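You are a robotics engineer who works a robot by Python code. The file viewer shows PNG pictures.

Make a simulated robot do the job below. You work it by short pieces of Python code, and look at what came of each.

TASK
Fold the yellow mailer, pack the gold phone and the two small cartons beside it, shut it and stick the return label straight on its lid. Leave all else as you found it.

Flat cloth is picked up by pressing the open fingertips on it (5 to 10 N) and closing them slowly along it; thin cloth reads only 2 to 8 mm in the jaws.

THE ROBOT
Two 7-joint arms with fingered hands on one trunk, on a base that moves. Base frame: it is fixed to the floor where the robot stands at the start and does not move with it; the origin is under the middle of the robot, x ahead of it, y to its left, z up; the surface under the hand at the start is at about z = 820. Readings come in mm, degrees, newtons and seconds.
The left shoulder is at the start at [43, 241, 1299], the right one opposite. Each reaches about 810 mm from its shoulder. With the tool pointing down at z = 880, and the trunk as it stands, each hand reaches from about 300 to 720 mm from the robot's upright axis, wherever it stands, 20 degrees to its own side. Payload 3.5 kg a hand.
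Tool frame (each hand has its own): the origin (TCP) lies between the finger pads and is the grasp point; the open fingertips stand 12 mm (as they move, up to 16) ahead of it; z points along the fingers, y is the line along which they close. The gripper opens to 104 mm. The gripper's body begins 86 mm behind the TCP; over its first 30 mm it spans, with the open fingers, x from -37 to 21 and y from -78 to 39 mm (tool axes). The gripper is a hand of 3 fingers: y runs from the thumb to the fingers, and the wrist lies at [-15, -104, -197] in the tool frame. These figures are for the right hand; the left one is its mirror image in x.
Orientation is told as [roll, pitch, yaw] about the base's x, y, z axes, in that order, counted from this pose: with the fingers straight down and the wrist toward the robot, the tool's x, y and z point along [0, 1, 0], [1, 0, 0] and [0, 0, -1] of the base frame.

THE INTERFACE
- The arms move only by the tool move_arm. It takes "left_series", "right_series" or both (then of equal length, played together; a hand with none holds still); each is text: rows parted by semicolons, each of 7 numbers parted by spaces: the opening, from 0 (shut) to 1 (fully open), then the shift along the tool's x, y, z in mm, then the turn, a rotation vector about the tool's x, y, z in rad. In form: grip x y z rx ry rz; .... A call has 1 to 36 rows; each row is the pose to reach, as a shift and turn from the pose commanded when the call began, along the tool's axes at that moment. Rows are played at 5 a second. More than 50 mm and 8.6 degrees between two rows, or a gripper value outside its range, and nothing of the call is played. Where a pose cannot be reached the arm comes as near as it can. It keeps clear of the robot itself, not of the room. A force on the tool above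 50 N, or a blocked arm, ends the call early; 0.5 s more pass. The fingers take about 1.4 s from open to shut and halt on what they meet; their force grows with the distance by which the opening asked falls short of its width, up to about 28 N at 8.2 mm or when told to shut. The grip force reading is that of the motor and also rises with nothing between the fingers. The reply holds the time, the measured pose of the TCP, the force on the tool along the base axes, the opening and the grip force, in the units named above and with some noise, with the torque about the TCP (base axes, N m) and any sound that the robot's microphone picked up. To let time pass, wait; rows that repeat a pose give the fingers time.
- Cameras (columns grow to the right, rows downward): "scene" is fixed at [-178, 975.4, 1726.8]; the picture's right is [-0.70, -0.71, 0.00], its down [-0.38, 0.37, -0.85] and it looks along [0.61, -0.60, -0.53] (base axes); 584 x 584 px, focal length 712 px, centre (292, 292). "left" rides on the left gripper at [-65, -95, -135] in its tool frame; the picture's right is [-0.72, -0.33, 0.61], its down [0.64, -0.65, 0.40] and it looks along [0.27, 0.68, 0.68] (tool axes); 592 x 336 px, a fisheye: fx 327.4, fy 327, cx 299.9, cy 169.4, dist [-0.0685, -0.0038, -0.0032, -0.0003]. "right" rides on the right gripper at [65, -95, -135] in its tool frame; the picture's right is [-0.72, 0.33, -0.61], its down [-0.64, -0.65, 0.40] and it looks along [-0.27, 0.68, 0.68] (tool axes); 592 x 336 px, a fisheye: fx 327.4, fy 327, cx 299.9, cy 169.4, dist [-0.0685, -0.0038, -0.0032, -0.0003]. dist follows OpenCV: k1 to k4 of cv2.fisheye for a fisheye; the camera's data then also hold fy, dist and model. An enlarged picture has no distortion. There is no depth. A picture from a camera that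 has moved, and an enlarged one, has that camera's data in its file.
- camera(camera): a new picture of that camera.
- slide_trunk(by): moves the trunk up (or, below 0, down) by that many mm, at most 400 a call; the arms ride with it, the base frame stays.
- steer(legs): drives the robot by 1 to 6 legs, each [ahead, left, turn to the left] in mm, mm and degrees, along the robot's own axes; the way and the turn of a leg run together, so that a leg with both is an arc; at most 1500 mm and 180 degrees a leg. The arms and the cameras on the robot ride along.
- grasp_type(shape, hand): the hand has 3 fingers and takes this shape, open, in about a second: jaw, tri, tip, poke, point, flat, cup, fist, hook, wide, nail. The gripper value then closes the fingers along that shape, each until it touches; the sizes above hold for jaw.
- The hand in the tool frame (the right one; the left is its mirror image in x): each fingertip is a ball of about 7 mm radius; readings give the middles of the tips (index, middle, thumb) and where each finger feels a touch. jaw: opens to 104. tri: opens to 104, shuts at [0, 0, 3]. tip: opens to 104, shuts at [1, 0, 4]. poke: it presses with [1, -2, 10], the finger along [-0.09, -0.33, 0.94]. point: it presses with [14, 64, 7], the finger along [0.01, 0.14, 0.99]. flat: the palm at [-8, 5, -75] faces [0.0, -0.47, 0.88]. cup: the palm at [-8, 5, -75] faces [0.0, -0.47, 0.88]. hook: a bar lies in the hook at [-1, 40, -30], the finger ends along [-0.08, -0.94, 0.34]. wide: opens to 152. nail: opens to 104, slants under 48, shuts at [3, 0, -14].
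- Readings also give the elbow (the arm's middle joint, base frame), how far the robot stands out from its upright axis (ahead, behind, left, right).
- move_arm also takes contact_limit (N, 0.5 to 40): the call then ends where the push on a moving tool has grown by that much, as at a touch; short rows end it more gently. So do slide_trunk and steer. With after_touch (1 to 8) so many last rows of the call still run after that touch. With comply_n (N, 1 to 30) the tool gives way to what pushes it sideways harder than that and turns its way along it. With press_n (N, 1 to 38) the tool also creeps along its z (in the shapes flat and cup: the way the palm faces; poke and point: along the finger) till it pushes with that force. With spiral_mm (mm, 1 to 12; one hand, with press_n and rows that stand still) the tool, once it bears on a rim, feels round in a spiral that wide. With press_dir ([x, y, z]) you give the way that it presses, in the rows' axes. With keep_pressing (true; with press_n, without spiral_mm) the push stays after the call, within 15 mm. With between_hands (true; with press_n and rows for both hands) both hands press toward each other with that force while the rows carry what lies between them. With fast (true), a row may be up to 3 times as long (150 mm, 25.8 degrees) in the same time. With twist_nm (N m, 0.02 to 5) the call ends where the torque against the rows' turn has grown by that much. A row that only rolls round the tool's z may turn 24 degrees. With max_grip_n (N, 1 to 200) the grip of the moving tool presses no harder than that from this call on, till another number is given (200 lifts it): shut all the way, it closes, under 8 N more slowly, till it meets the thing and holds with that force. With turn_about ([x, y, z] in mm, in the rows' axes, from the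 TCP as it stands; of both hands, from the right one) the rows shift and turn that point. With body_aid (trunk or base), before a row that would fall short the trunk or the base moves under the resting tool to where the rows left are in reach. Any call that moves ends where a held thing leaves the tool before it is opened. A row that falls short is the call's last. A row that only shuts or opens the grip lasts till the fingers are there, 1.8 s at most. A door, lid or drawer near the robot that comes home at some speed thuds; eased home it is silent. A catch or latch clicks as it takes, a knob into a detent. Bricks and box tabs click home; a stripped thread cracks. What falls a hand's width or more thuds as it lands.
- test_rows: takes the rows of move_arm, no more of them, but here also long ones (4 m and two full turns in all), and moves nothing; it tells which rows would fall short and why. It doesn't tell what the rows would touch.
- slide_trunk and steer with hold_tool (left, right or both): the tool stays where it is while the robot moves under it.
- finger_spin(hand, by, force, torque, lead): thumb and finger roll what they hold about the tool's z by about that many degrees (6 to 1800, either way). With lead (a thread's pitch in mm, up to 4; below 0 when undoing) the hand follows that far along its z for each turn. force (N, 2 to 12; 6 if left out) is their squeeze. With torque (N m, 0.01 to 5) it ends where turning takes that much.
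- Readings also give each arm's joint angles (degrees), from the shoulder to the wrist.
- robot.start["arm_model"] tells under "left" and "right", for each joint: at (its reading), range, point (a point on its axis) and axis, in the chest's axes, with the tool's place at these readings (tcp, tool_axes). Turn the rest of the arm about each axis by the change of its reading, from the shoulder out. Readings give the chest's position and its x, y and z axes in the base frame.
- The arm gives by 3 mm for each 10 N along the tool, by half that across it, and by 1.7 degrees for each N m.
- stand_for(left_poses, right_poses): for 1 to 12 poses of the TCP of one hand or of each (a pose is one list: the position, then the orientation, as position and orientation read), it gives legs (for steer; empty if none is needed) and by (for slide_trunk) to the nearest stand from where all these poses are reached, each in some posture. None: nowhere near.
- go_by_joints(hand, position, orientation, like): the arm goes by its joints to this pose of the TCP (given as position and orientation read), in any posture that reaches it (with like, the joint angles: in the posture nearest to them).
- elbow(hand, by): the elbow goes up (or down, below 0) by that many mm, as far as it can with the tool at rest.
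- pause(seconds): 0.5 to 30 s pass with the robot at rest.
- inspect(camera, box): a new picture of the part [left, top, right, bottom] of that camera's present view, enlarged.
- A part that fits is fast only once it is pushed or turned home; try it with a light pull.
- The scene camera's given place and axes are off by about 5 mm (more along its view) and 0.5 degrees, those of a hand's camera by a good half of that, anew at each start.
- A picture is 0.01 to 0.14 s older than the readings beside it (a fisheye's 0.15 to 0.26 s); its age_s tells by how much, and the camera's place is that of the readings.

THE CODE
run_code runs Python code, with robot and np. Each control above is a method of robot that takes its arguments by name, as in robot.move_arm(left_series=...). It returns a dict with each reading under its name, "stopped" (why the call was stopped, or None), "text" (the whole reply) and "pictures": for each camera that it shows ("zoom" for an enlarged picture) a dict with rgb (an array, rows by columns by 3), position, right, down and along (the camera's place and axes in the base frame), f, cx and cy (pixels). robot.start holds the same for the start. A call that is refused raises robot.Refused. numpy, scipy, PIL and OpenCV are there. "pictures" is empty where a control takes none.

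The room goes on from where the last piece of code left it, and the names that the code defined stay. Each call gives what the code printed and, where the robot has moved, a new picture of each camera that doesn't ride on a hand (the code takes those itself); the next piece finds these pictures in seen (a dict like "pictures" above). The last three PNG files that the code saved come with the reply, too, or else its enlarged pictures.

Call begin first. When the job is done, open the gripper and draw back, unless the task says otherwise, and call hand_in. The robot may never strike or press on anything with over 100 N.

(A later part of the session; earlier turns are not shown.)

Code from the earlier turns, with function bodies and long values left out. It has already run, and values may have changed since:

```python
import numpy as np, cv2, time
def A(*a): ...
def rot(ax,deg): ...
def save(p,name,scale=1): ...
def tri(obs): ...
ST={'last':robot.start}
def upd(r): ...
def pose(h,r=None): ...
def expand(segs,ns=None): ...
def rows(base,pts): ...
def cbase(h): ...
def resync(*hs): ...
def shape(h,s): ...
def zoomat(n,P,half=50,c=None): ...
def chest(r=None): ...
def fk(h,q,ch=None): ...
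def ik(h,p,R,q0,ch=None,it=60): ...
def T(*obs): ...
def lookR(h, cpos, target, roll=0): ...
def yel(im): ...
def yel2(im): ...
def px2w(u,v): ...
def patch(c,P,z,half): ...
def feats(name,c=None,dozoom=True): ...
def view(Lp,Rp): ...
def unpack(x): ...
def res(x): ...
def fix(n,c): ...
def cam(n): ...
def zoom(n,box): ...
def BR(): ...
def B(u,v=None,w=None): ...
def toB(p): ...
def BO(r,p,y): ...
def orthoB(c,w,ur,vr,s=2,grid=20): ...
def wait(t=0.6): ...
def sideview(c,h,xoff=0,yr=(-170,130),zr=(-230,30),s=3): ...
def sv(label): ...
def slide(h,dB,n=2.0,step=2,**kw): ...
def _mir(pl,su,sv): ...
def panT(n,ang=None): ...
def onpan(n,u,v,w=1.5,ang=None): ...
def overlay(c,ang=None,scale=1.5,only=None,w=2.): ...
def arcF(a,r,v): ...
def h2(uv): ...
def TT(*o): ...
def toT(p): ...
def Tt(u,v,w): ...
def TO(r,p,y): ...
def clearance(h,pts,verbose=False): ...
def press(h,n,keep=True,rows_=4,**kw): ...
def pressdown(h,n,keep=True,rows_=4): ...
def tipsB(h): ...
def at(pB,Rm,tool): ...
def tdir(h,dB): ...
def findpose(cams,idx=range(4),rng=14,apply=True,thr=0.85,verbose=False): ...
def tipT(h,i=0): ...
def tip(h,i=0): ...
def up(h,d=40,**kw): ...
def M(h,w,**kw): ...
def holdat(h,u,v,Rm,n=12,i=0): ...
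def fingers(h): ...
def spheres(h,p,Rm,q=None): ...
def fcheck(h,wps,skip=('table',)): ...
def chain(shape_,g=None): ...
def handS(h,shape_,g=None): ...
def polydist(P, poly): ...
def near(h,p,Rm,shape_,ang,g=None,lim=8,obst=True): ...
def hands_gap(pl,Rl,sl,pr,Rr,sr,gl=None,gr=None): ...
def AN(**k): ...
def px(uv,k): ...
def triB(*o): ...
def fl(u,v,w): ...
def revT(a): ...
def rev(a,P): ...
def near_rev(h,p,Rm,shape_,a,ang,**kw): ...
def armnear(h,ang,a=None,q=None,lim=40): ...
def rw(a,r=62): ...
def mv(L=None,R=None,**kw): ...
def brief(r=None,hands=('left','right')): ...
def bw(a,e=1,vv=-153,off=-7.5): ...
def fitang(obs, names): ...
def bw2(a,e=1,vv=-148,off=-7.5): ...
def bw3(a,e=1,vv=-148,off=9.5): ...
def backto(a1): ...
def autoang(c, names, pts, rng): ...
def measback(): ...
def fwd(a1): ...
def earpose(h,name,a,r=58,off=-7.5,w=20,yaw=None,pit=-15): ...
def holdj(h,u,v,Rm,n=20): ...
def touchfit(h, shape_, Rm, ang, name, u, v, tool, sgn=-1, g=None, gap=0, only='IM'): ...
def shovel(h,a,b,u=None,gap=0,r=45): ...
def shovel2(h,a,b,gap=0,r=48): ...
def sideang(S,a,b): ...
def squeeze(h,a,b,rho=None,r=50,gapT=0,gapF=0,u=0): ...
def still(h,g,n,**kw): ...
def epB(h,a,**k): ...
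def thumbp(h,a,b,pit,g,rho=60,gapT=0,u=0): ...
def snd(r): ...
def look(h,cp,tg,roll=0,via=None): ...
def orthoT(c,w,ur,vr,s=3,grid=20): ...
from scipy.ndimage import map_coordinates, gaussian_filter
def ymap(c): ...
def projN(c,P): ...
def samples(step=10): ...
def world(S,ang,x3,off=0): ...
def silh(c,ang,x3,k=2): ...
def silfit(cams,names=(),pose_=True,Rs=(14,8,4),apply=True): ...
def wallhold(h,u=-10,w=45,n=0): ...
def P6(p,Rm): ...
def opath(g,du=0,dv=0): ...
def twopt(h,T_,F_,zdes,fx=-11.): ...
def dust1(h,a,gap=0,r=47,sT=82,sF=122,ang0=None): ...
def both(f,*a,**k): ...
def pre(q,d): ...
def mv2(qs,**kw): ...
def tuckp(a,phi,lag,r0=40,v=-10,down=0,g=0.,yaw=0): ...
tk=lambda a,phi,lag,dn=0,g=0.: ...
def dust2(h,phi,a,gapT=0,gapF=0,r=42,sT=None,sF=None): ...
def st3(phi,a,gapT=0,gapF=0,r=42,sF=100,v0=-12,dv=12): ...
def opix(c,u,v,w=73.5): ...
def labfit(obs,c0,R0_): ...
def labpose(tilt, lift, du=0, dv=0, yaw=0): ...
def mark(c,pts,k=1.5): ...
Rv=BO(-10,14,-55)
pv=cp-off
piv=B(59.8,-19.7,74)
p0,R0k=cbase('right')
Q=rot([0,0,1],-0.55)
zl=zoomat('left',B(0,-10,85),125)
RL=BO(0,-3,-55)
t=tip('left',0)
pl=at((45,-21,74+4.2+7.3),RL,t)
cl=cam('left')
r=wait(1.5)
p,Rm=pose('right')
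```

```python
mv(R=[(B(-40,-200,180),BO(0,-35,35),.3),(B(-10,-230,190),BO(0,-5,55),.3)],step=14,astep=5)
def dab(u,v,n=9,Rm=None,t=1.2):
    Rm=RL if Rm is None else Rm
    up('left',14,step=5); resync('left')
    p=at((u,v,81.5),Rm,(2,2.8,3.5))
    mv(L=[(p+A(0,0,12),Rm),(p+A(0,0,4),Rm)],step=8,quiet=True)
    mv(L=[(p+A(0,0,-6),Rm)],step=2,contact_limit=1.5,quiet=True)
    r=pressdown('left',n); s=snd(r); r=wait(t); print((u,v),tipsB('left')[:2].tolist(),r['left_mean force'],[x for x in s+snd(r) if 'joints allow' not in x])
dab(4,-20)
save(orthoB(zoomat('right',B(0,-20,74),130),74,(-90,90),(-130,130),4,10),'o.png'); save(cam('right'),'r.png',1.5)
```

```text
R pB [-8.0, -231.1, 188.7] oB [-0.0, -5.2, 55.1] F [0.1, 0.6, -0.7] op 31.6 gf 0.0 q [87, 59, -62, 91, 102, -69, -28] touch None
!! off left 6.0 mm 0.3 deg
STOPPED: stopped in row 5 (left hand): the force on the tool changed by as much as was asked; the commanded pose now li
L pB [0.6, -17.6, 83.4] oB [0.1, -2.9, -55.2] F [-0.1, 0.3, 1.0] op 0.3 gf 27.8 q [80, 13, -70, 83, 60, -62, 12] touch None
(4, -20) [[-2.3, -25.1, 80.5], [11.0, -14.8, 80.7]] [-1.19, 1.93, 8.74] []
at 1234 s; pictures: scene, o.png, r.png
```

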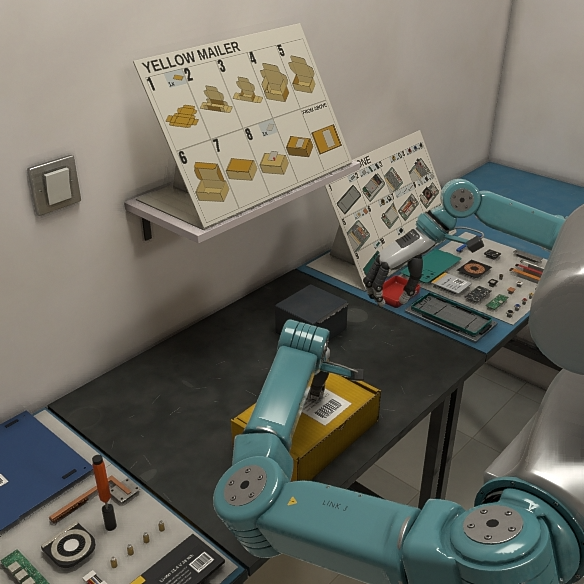

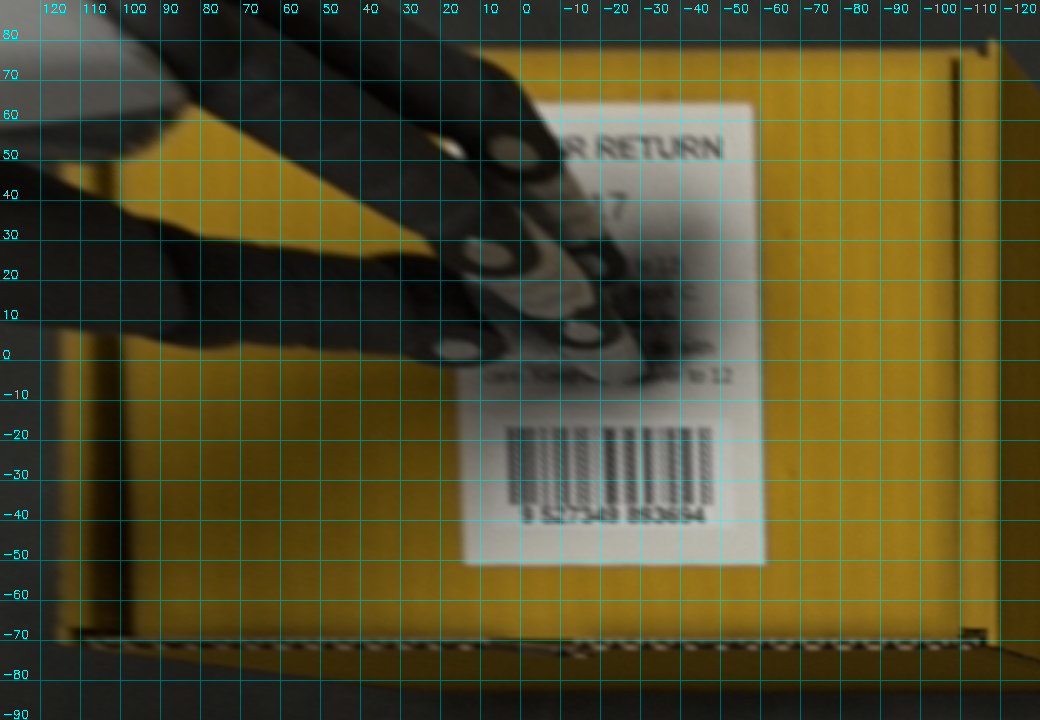

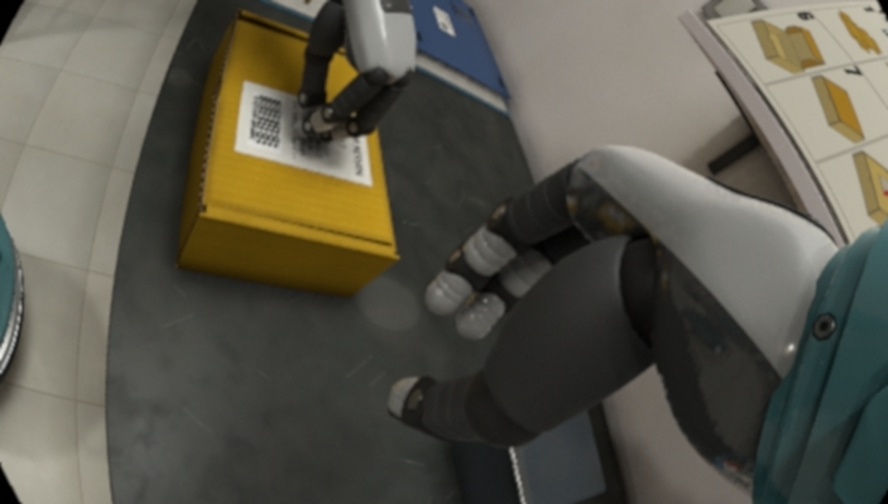

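```python
for u,v in [(-38,-20),(-39,3),(-39,-44),(4,-44),(4,3),(47,3),(47,-44),(25,-20),(-17,-20)]:
    dab(u,v,n=11,t=1.0)
up('left',20,step=5); resync()
mv(L=[(pv+A(0,0,15),Rv,0)],step=12)
wait(1); zl=zoomat('left',B(0,0,74),150); save(orthoB(zl,74,(-90,90),(-130,130),5,10),'o.png'); save(cam('right'),'r.png',1.5)
```

```text
!! off left 6.1 mm 0.2 deg
STOPPED: stopped in row 5 (left hand): the force on the tool changed by as much as was asked; the commanded pose now li
L pB [-41.6, -20.6, 82.1] oB [0.0, -3.1, -54.8] F [-0.2, -0.2, -0.2] op 0.3 gf 27.8 q [77, 16, -71, 95, 54, -66, 21] touch None
(-38, -20) [[-44.4, -26.6, 78.9], [-32.1, -17.2, 78.5]] [-2.46, 1.27, 11.87] []
!! off left 8.2 mm 0.6 deg
STOPPED: stopped in row 5 (left hand): the force on the tool changed by as much as was asked; the commanded pose now li
L pB [-43.1, 3.5, 82.5] oB [0.0, -3.0, -54.8] F [0.6, -0.5, 1.3] op 0.3 gf 28.3 q [76, 20, -70, 98, 56, -66, 20] touch None
(-39, 3) [[-45.4, -1.7, 76.9], [-33.1, 8.5, 77.6]] [-0.25, 1.44, 11.25] []
!! off left 6.3 mm 0.5 deg
STOPPED: stopped in row 5 (left hand): the force on the tool changed by as much as was asked; the commanded pose now li
L pB [-43.0, -43.7, 81.2] oB [-0.0, -3.1, -55.4] F [-0.2, 0.3, -0.2] op 0.3 gf 27.6 q [77, 11, -71, 92, 53, -66, 21] touch None
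(-39, -44) [[-45.5, -51.1, 77.6], [-33.1, -40.9, 77.9]] [0.19, 1.33, 11.39] []
!! off left 7.8 mm 0.7 deg
STOPPED: stopped in row 5 (left hand): the force on the tool changed by as much as was asked; the commanded pose now li
L pB [2.5, -40.6, 83.6] oB [0.0, -3.0, -54.8] F [-0.2, -0.2, 0.0] op 0.3 gf 27.9 q [78, 8, -68, 80, 57, -63, 12] touch None
(4, -44) [[-0.7, -45.8, 79.8], [12.1, -37.0, 80.3]] [0.25, 1.18, 11.23] []
!! off left 7.7 mm 0.5 deg
STOPPED: stopped in row 4 (left hand): the force on the tool changed by as much as was asked; the commanded pose now li
L pB [1.0, 3.1, 83.6] oB [0.0, -2.9, -54.8] F [0.2, 0.4, 0.2] op 0.3 gf 28.1 q [76, 16, -66, 87, 59, -65, 10] touch None
(4, 3) [[-3.7, -0.9, 79.5], [9.8, 7.2, 80.0]] [-0.88, 1.96, 10.72] []
STOPPED: stopped in row 4 (left hand): the force on the tool changed by as much as was asked; the commanded pose now li
L pB [44.6, 4.0, 84.1] oB [0.0, -3.0, -55.3] F [0.0, 0.3, 0.3] op 0.3 gf 28.4 q [79, 11, -64, 72, 64, -62, -1] touch None
(47, 3) [[41.5, -0.4, 80.1], [54.7, 7.7, 80.6]] [-0.82, 1.76, 10.85] []
!! off left 6.8 mm 0.4 deg
STOPPED: stopped in row 4 (left hand): the force on the tool changed by as much as was asked; the commanded pose now li
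L pB [43.7, -42.3, 84.6] oB [0.3, -2.9, -54.9] F [-0.2, 0.1, 0.9] op 0.3 gf 28.1 q [80, 3, -65, 65, 60, -62, 2] touch None
(47, -44) [[40.1, -45.9, 80.7], [53.5, -37.5, 80.9]] [-1.25, 1.82, 10.97] []
!! off left 8.5 mm 0.5 deg
STOPPED: stopped in row 5 (left hand): the force on the tool changed by as much as was asked; the commanded pose now li
L pB [21.3, -17.7, 84.8] oB [0.0, -3.2, -55.1] F [0.3, 0.2, 0.1] op 0.3 gf 28.1 q [77, 10, -65, 77, 59, -64, 6] touch None
(25, -20) [[17.9, -24.6, 80.5], [31.1, -16.5, 80.4]] [-0.74, 2.17, 11.47] []
!! off left 6.2 mm 0.5 deg
STOPPED: stopped in row 5 (left hand): the force on the tool changed by as much as was asked; the commanded pose now li
L pB [-18.0, -20.3, 81.7] oB [0.1, -3.2, -55.0] F [-0.3, -0.1, 0.5] op 0.3 gf 27.6 q [74, 13, -65, 89, 54, -67, 14] touch None
(-17, -20) [[-22.0, -23.3, 79.6], [-8.6, -14.8, 80.8]] [-1.03, 2.09, 11.43] []
!! off left 7.0 mm 0.5 deg
L pB [31.8, -3.6, 167.3] oB [-10.1, 14.1, -55.0] F [-0.3, 0.5, 0.2] op 0.3 gf 28.5 q [95, -5, -61, 41, 77, -84, -7] touch None
at 1294 s; pictures: scene, o.png, r.png
```

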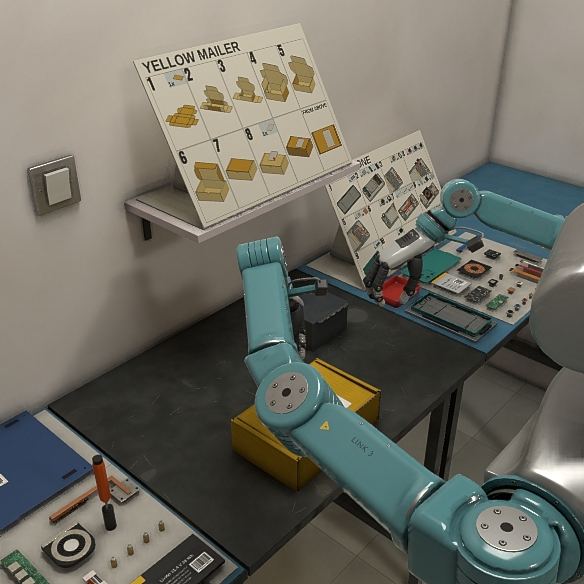

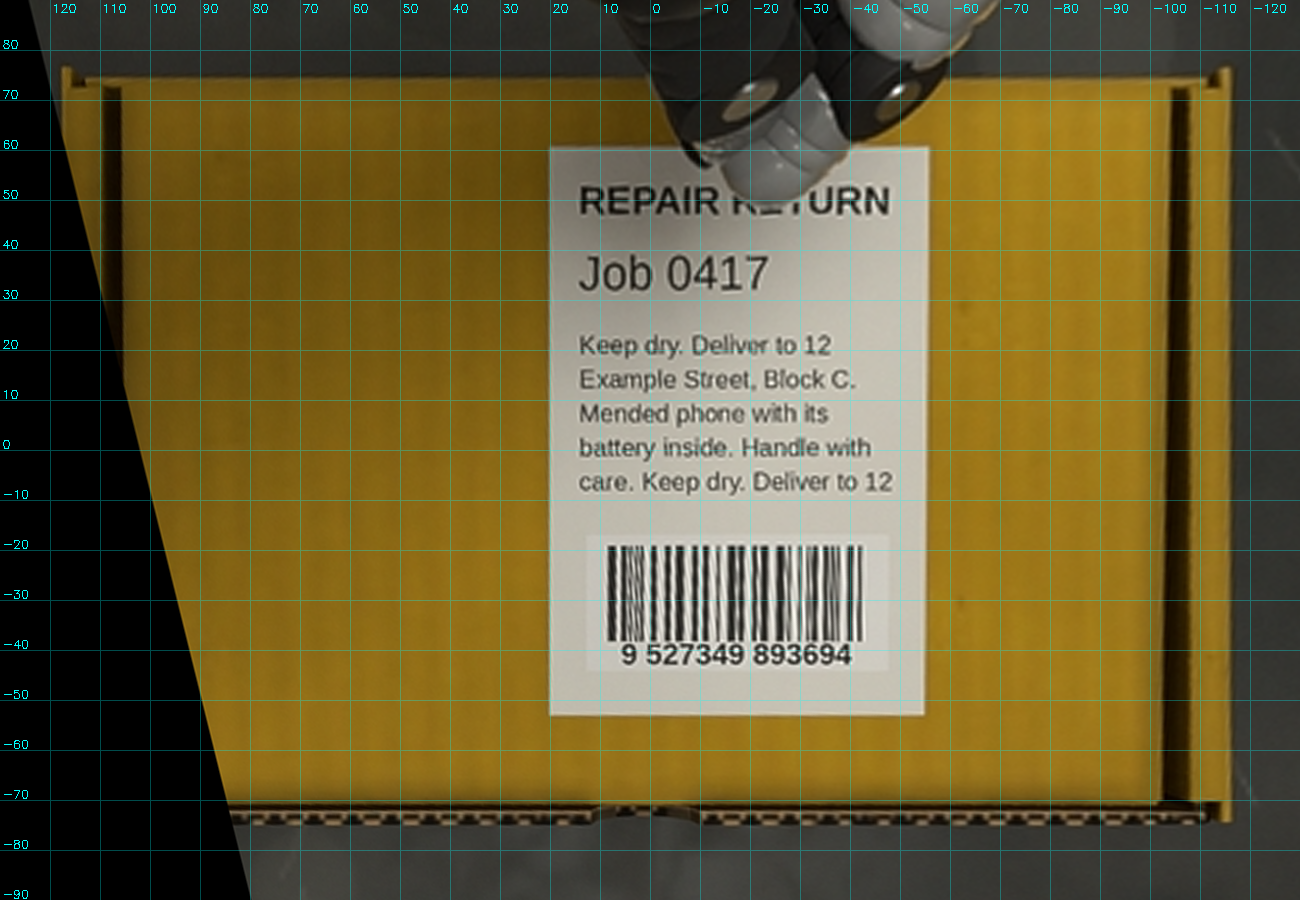

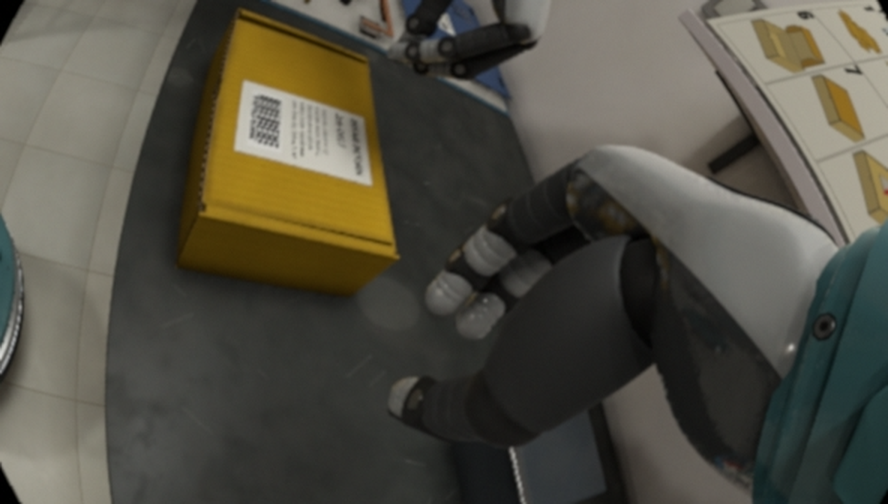

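```python
za=zoomat('right',B(-45,-70,73),45)
p=at((4,-20,81),RL,(2,2.8,3.5))
mv(L=[(p+A(0,0,40),RL),(p+A(0,0,4),RL)],step=10,quiet=True)
mv(L=[(p+A(0,0,-6),RL)],step=2,contact_limit=1.5,quiet=True)
r=pressdown('left',5,keep=False); resync('left'); print(tipsB('left')[0])
zb=zoomat('right',B(-45,-70,73),45)
p,Rm=pose('left')
r=mv(L=[(p+BR()@A(-9,0,0),Rm)],step=1.5,press_n=5,press_dir=tdir('left',(0,0,-1))); print(tipsB('left')[0])
r=wait(); brief(r,('left',))
zc=zoomat('right',B(-45,-70,73),45)
save(np.hstack([zb['rgb'],zc['rgb']]),'cmp.png'); print(np.abs(zb['rgb'].astype(float)-zc['rgb']).mean())
```

```text
STOPPED: stopped in row 4 (left hand): the force on the tool changed by as much as was asked; the commanded pose now li
L pB [0.6, -18.3, 82.4] oB [-0.2, -2.8, -55.1] F [-0.1, 0.1, 1.4] op 0.3 gf 27.6 q [78, 12, -67, 83, 58, -64, 11] touch None
[ -3.3 -23.1  78.9]
L pB [-5.7, -18.9, 83.2] oB [0.1, -3.1, -55.1] F [2.1, 0.6, 5.4] op 0.3 gf 27.5 q [77, 13, -68, 85, 57, -65, 12] touch None
[ -9.7 -23.3  80.2]
L pB [-6.3, -18.9, 82.8] oB [0.1, -3.1, -55.1] F [1.92, 0.02, 5.2] op 0.3 gf 27.7 q [77, 13, -68, 86, 57, -65, 12] touch None
8.640805712807403
at 1301 s; pictures: scene, cmp.png
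```

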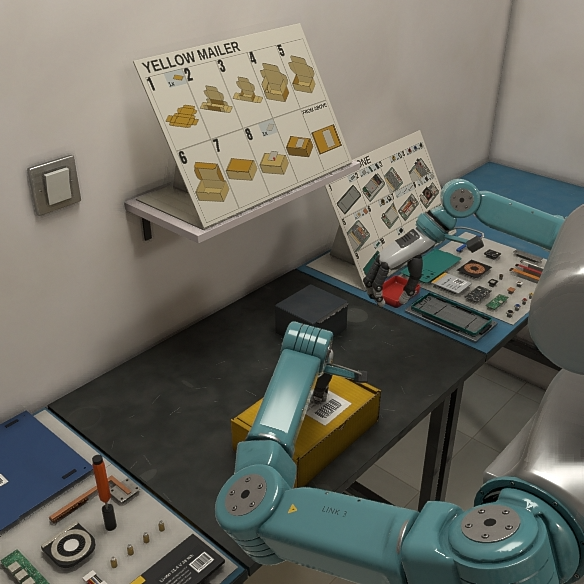

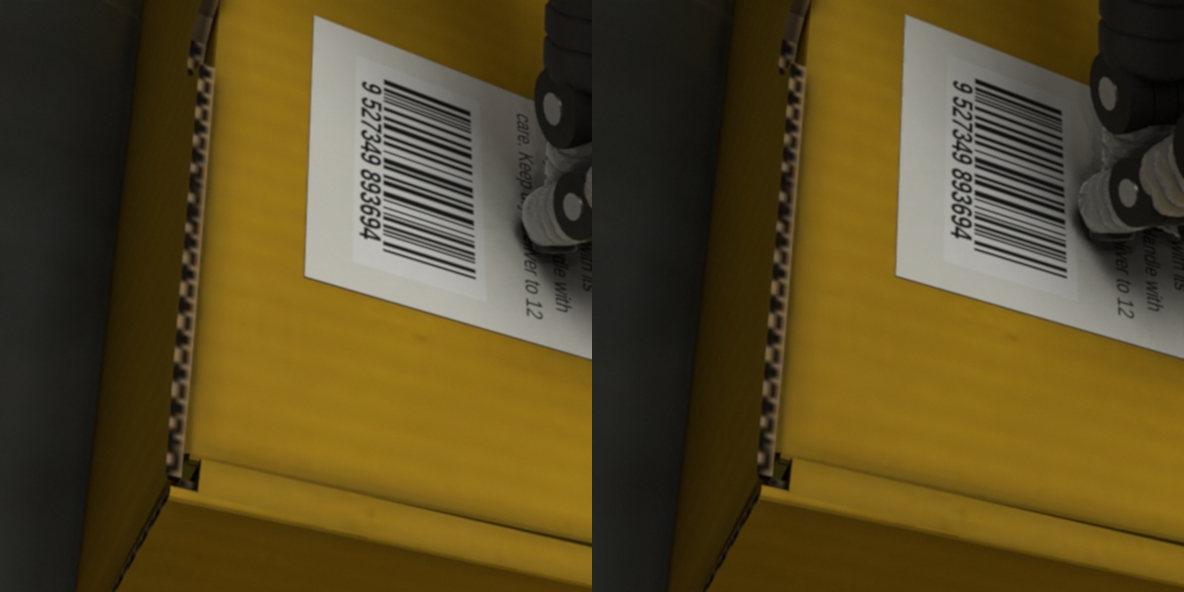

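```python
def stroke(pts,n=5):
    wps=[(at((u,v,toB(pose('left')[0])[2]-3.5),RL,(2,2.8,3.5)),RL) for u,v in pts]
    p0=cbase('left')[0]; wps=[(np.r_[w[0][:2],p0[2]],w[1]) for w in wps]
    r=mv(L=wps,step=5,press_n=n,press_dir=tdir('left',(0,0,-1))); resync('left'); return r
resync('left')
stroke([(-38,-20),(-38,-43)]); stroke([(47,-43)]); stroke([(47,-20),(-38,-20)]); stroke([(-38,3),(47,3)])
zd=zoomat('right',B(-45,-70,73),45)
up('left',25,step=5); resync()
mv(L=[(pv+A(0,0,25),Rv,0)],step=12)
wait(1); zl=zoomat('left',B(0,0,74),150); save(orthoB(zl,74,(-90,90),(-130,130),5,10),'o.png'); save(np.hstack([zb['rgb'],zd['rgb']]),'cmp.png')
```

```text
L pB [-42.9, -40.9, 81.3] oB [-0.1, -2.9, -55.1] F [-0.7, 2.0, 4.6] op 0.3 gf 27.7 q [75, 11, -69, 92, 52, -68, 20] touch None
L pB [42.6, -43.8, 83.5] oB [-0.2, -2.9, -55.1] F [-2.7, 0.1, 5.1] op 0.3 gf 28.3 q [80, 3, -65, 65, 61, -61, 1] touch None
L pB [-39.0, -17.8, 81.8] oB [0.2, -3.1, -54.8] F [1.4, 0.4, 5.4] op 0.3 gf 28.2 q [73, 15, -66, 95, 52, -69, 18] touch None
L pB [40.6, 3.9, 84.3] oB [0.0, -3.0, -54.9] F [-1.9, -1.4, 4.2] op 0.3 gf 27.8 q [77, 11, -63, 74, 61, -64, 0] touch None
L pB [31.6, -7.1, 176.2] oB [-10.1, 14.0, -55.1] F [0.3, 0.1, -0.7] op 0.3 gf 27.6 q [96, -5, -61, 41, 77, -85, -7] touch None
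at 1321 s; pictures: scene, o.png, cmp.png
```

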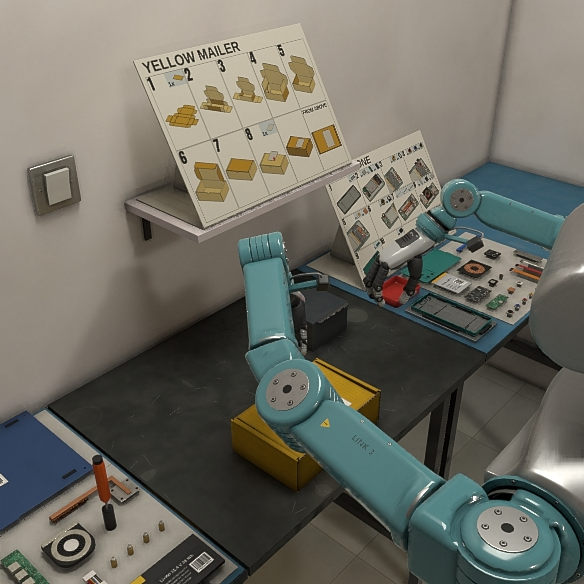

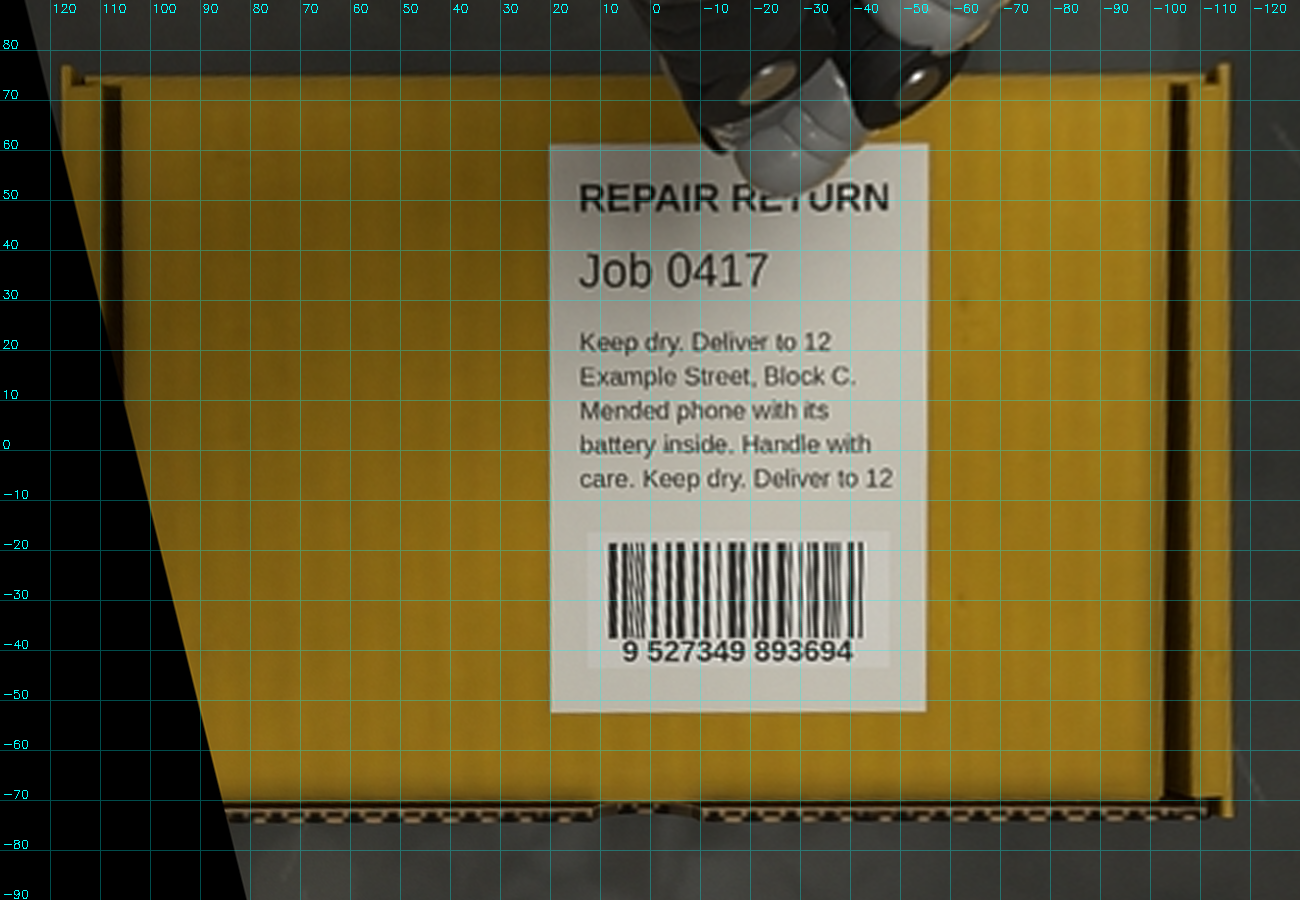

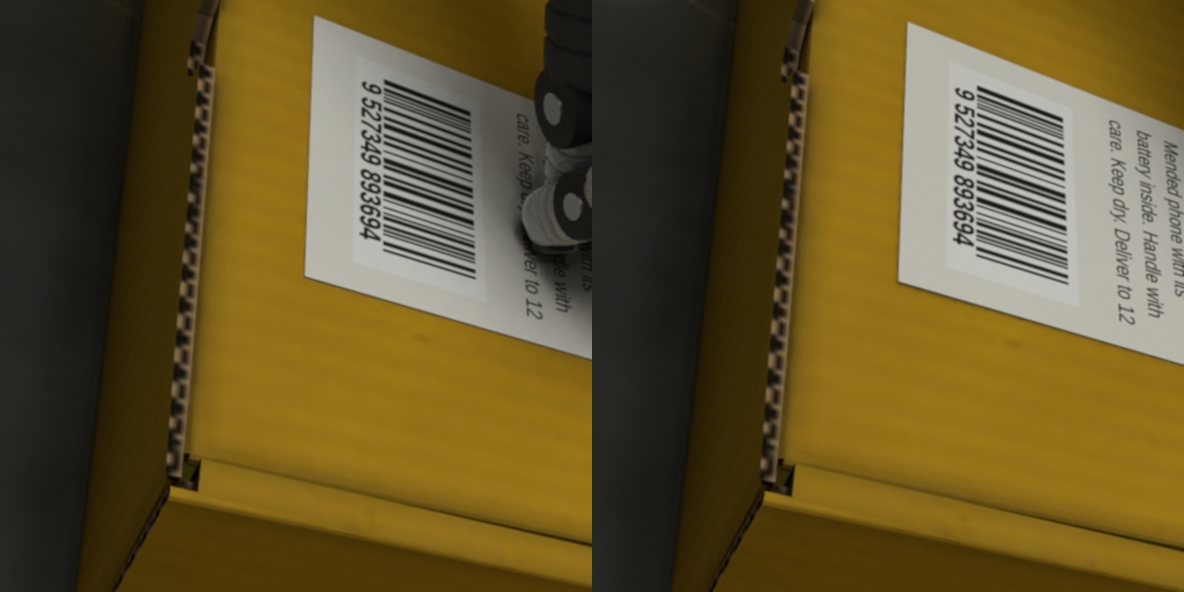

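```python
mv(L=[(B(-10,130,230),BO(0,0,-55),.5),(B(-70,240,250),BO(0,-10,-50),1.0)],R=[(B(-30,-240,230),BO(0,-5,55),.6),(B(-70,-260,250),BO(0,-10,50),1.0)],step=18,max_grip_n=200)
r=upd(robot.slide_trunk(by=150)); resync()
r=upd(robot.steer(legs=[[-90,-60,0]])); resync(); brief(r); print(r['robot x, y, heading'])
z1=zoomat('scene',B(-40,0,60),130)
r=wait(30); print(snd(r))
z2=zoomat('scene',B(-40,0,60),130); cs=cam('scene')
save(np.hstack([z1['rgb'],z2['rgb']]),'box.png')
s0=robot.start['pictures']['scene']['rgb']
save(np.hstack([s0,cs['rgb']]),'cmp.png',1.4)
d=np.abs(gaussian_filter(s0.astype(float),(1,1,0))-gaussian_filter(cs['rgb'].astype(float)*s0[:150].mean()/cs['rgb'][:150].mean(),(1,1,0))).max(2)
save(np.repeat(np.clip(d*4,0,255).astype(np.uint8)[...,None],3,2),'d.png',1.5)
```

```text
L pB [-71.2, 238.7, 249.3] oB [-0.2, -10.0, -50.3] F [-0.5, 0.4, 0.2] op 95.3 gf 0.1 q [74, 58, -37, 118, 88, -76, 5] touch None
R pB [-68.5, -260.0, 248.9] oB [-0.3, -10.1, 50.1] F [0.6, -0.4, -0.1] op 98.9 gf 0.1 q [87, 74, -55, 106, 108, -68, -20] touch None
L pB [-162.9, 181.5, 398.7] oB [0.0, -10.0, -50.1] F [-0.7, -0.5, 0.0] op 95.9 gf 0.2 q [66, 49, -33, 109, 83, -81, 0] touch None
R pB [-162.7, -318.0, 400.3] oB [-0.4, -10.1, 49.9] F [-0.2, -0.3, -0.7] op 98.9 gf 0.0 q [66, 59, -31, 96, 96, -81, -21] touch None
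[-165.6, 213.5, 2.8]
[]
at 1363 s; pictures: scene, box.png, cmp.png, d.png
```

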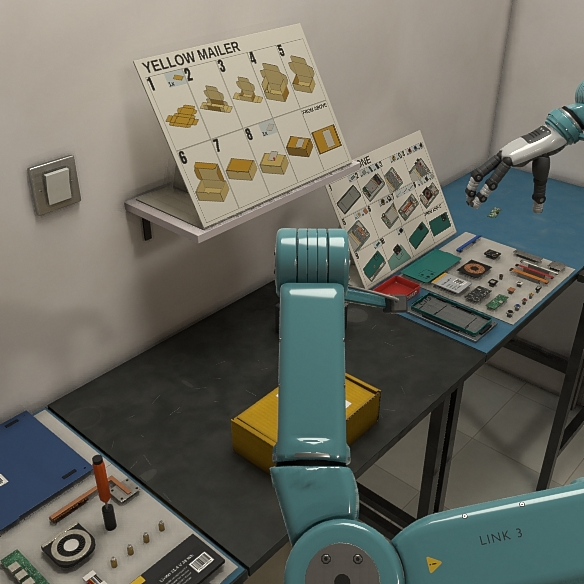

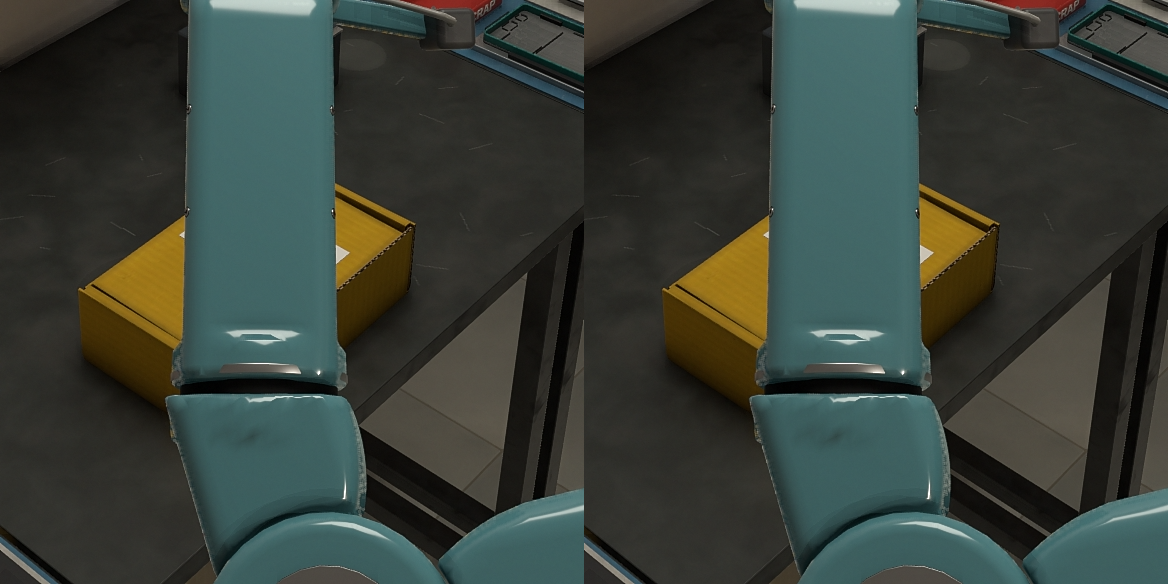

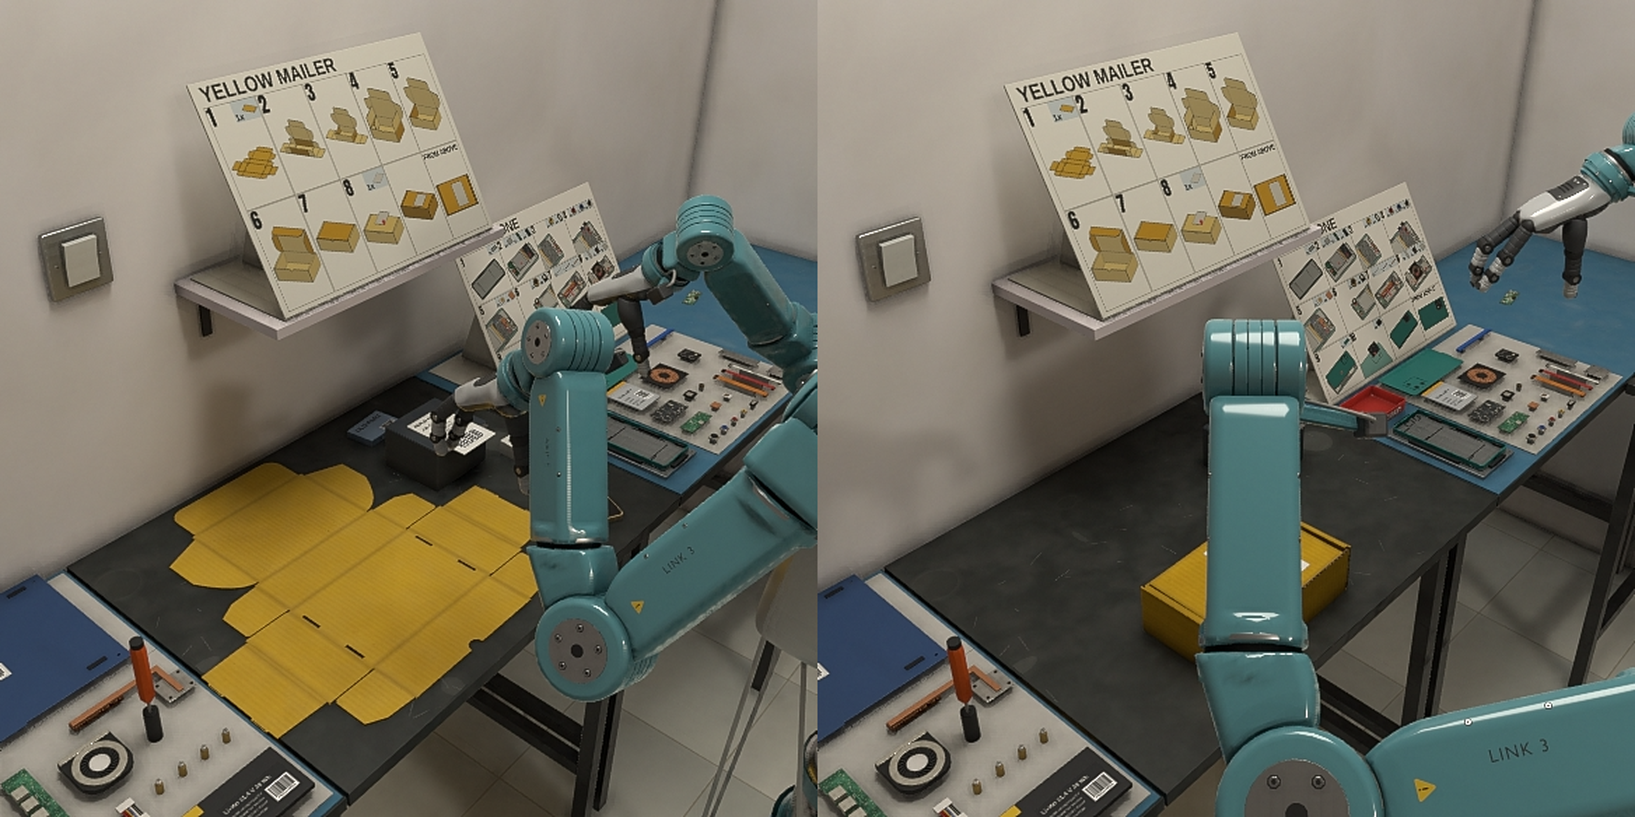

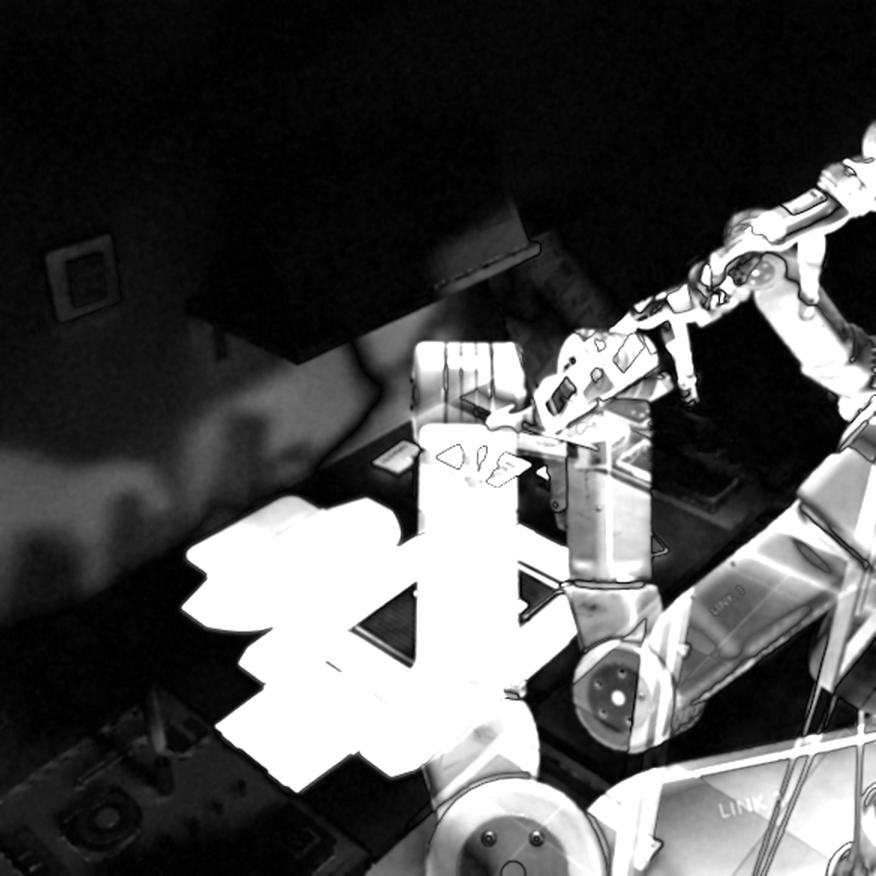

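```python
r=upd(robot.steer(legs=[[-100,-130,0]])); resync(); print(r['robot x, y, heading'],r['left_opening'],r['right_opening'])
wait(2); save(zoomat('scene',B(0,0,50),150),'z.png',1.4); save(zoomat('left',B(0,0,50),150),'z2.png')
```

```text
[-260.3, 73.7, 3.0] 95.9 98.9
at 1372 s; pictures: scene, z.png, z2.png
```

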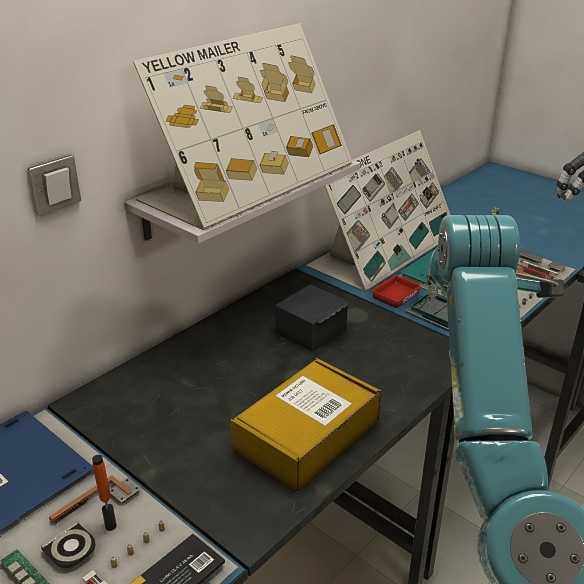

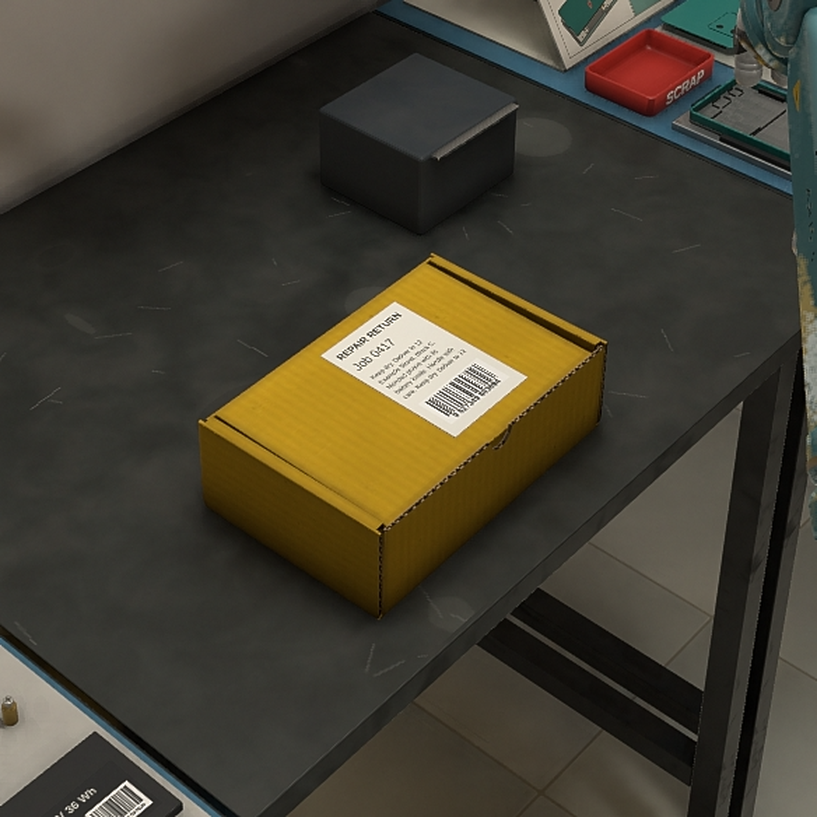

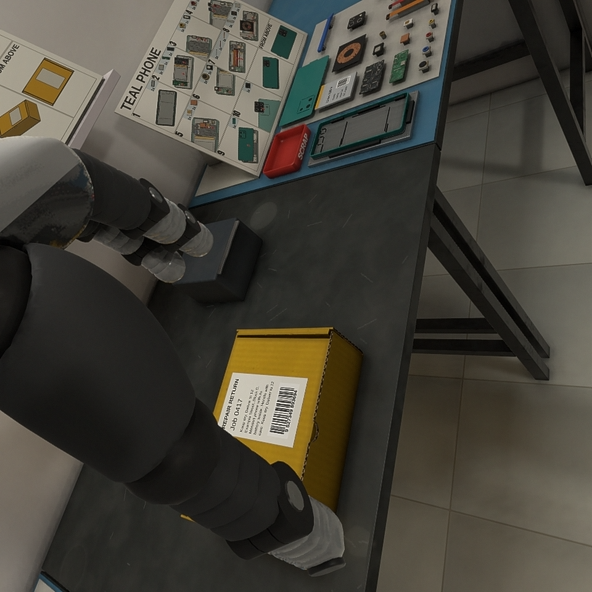

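Request:
hand_in()

```text
Handed in.
```

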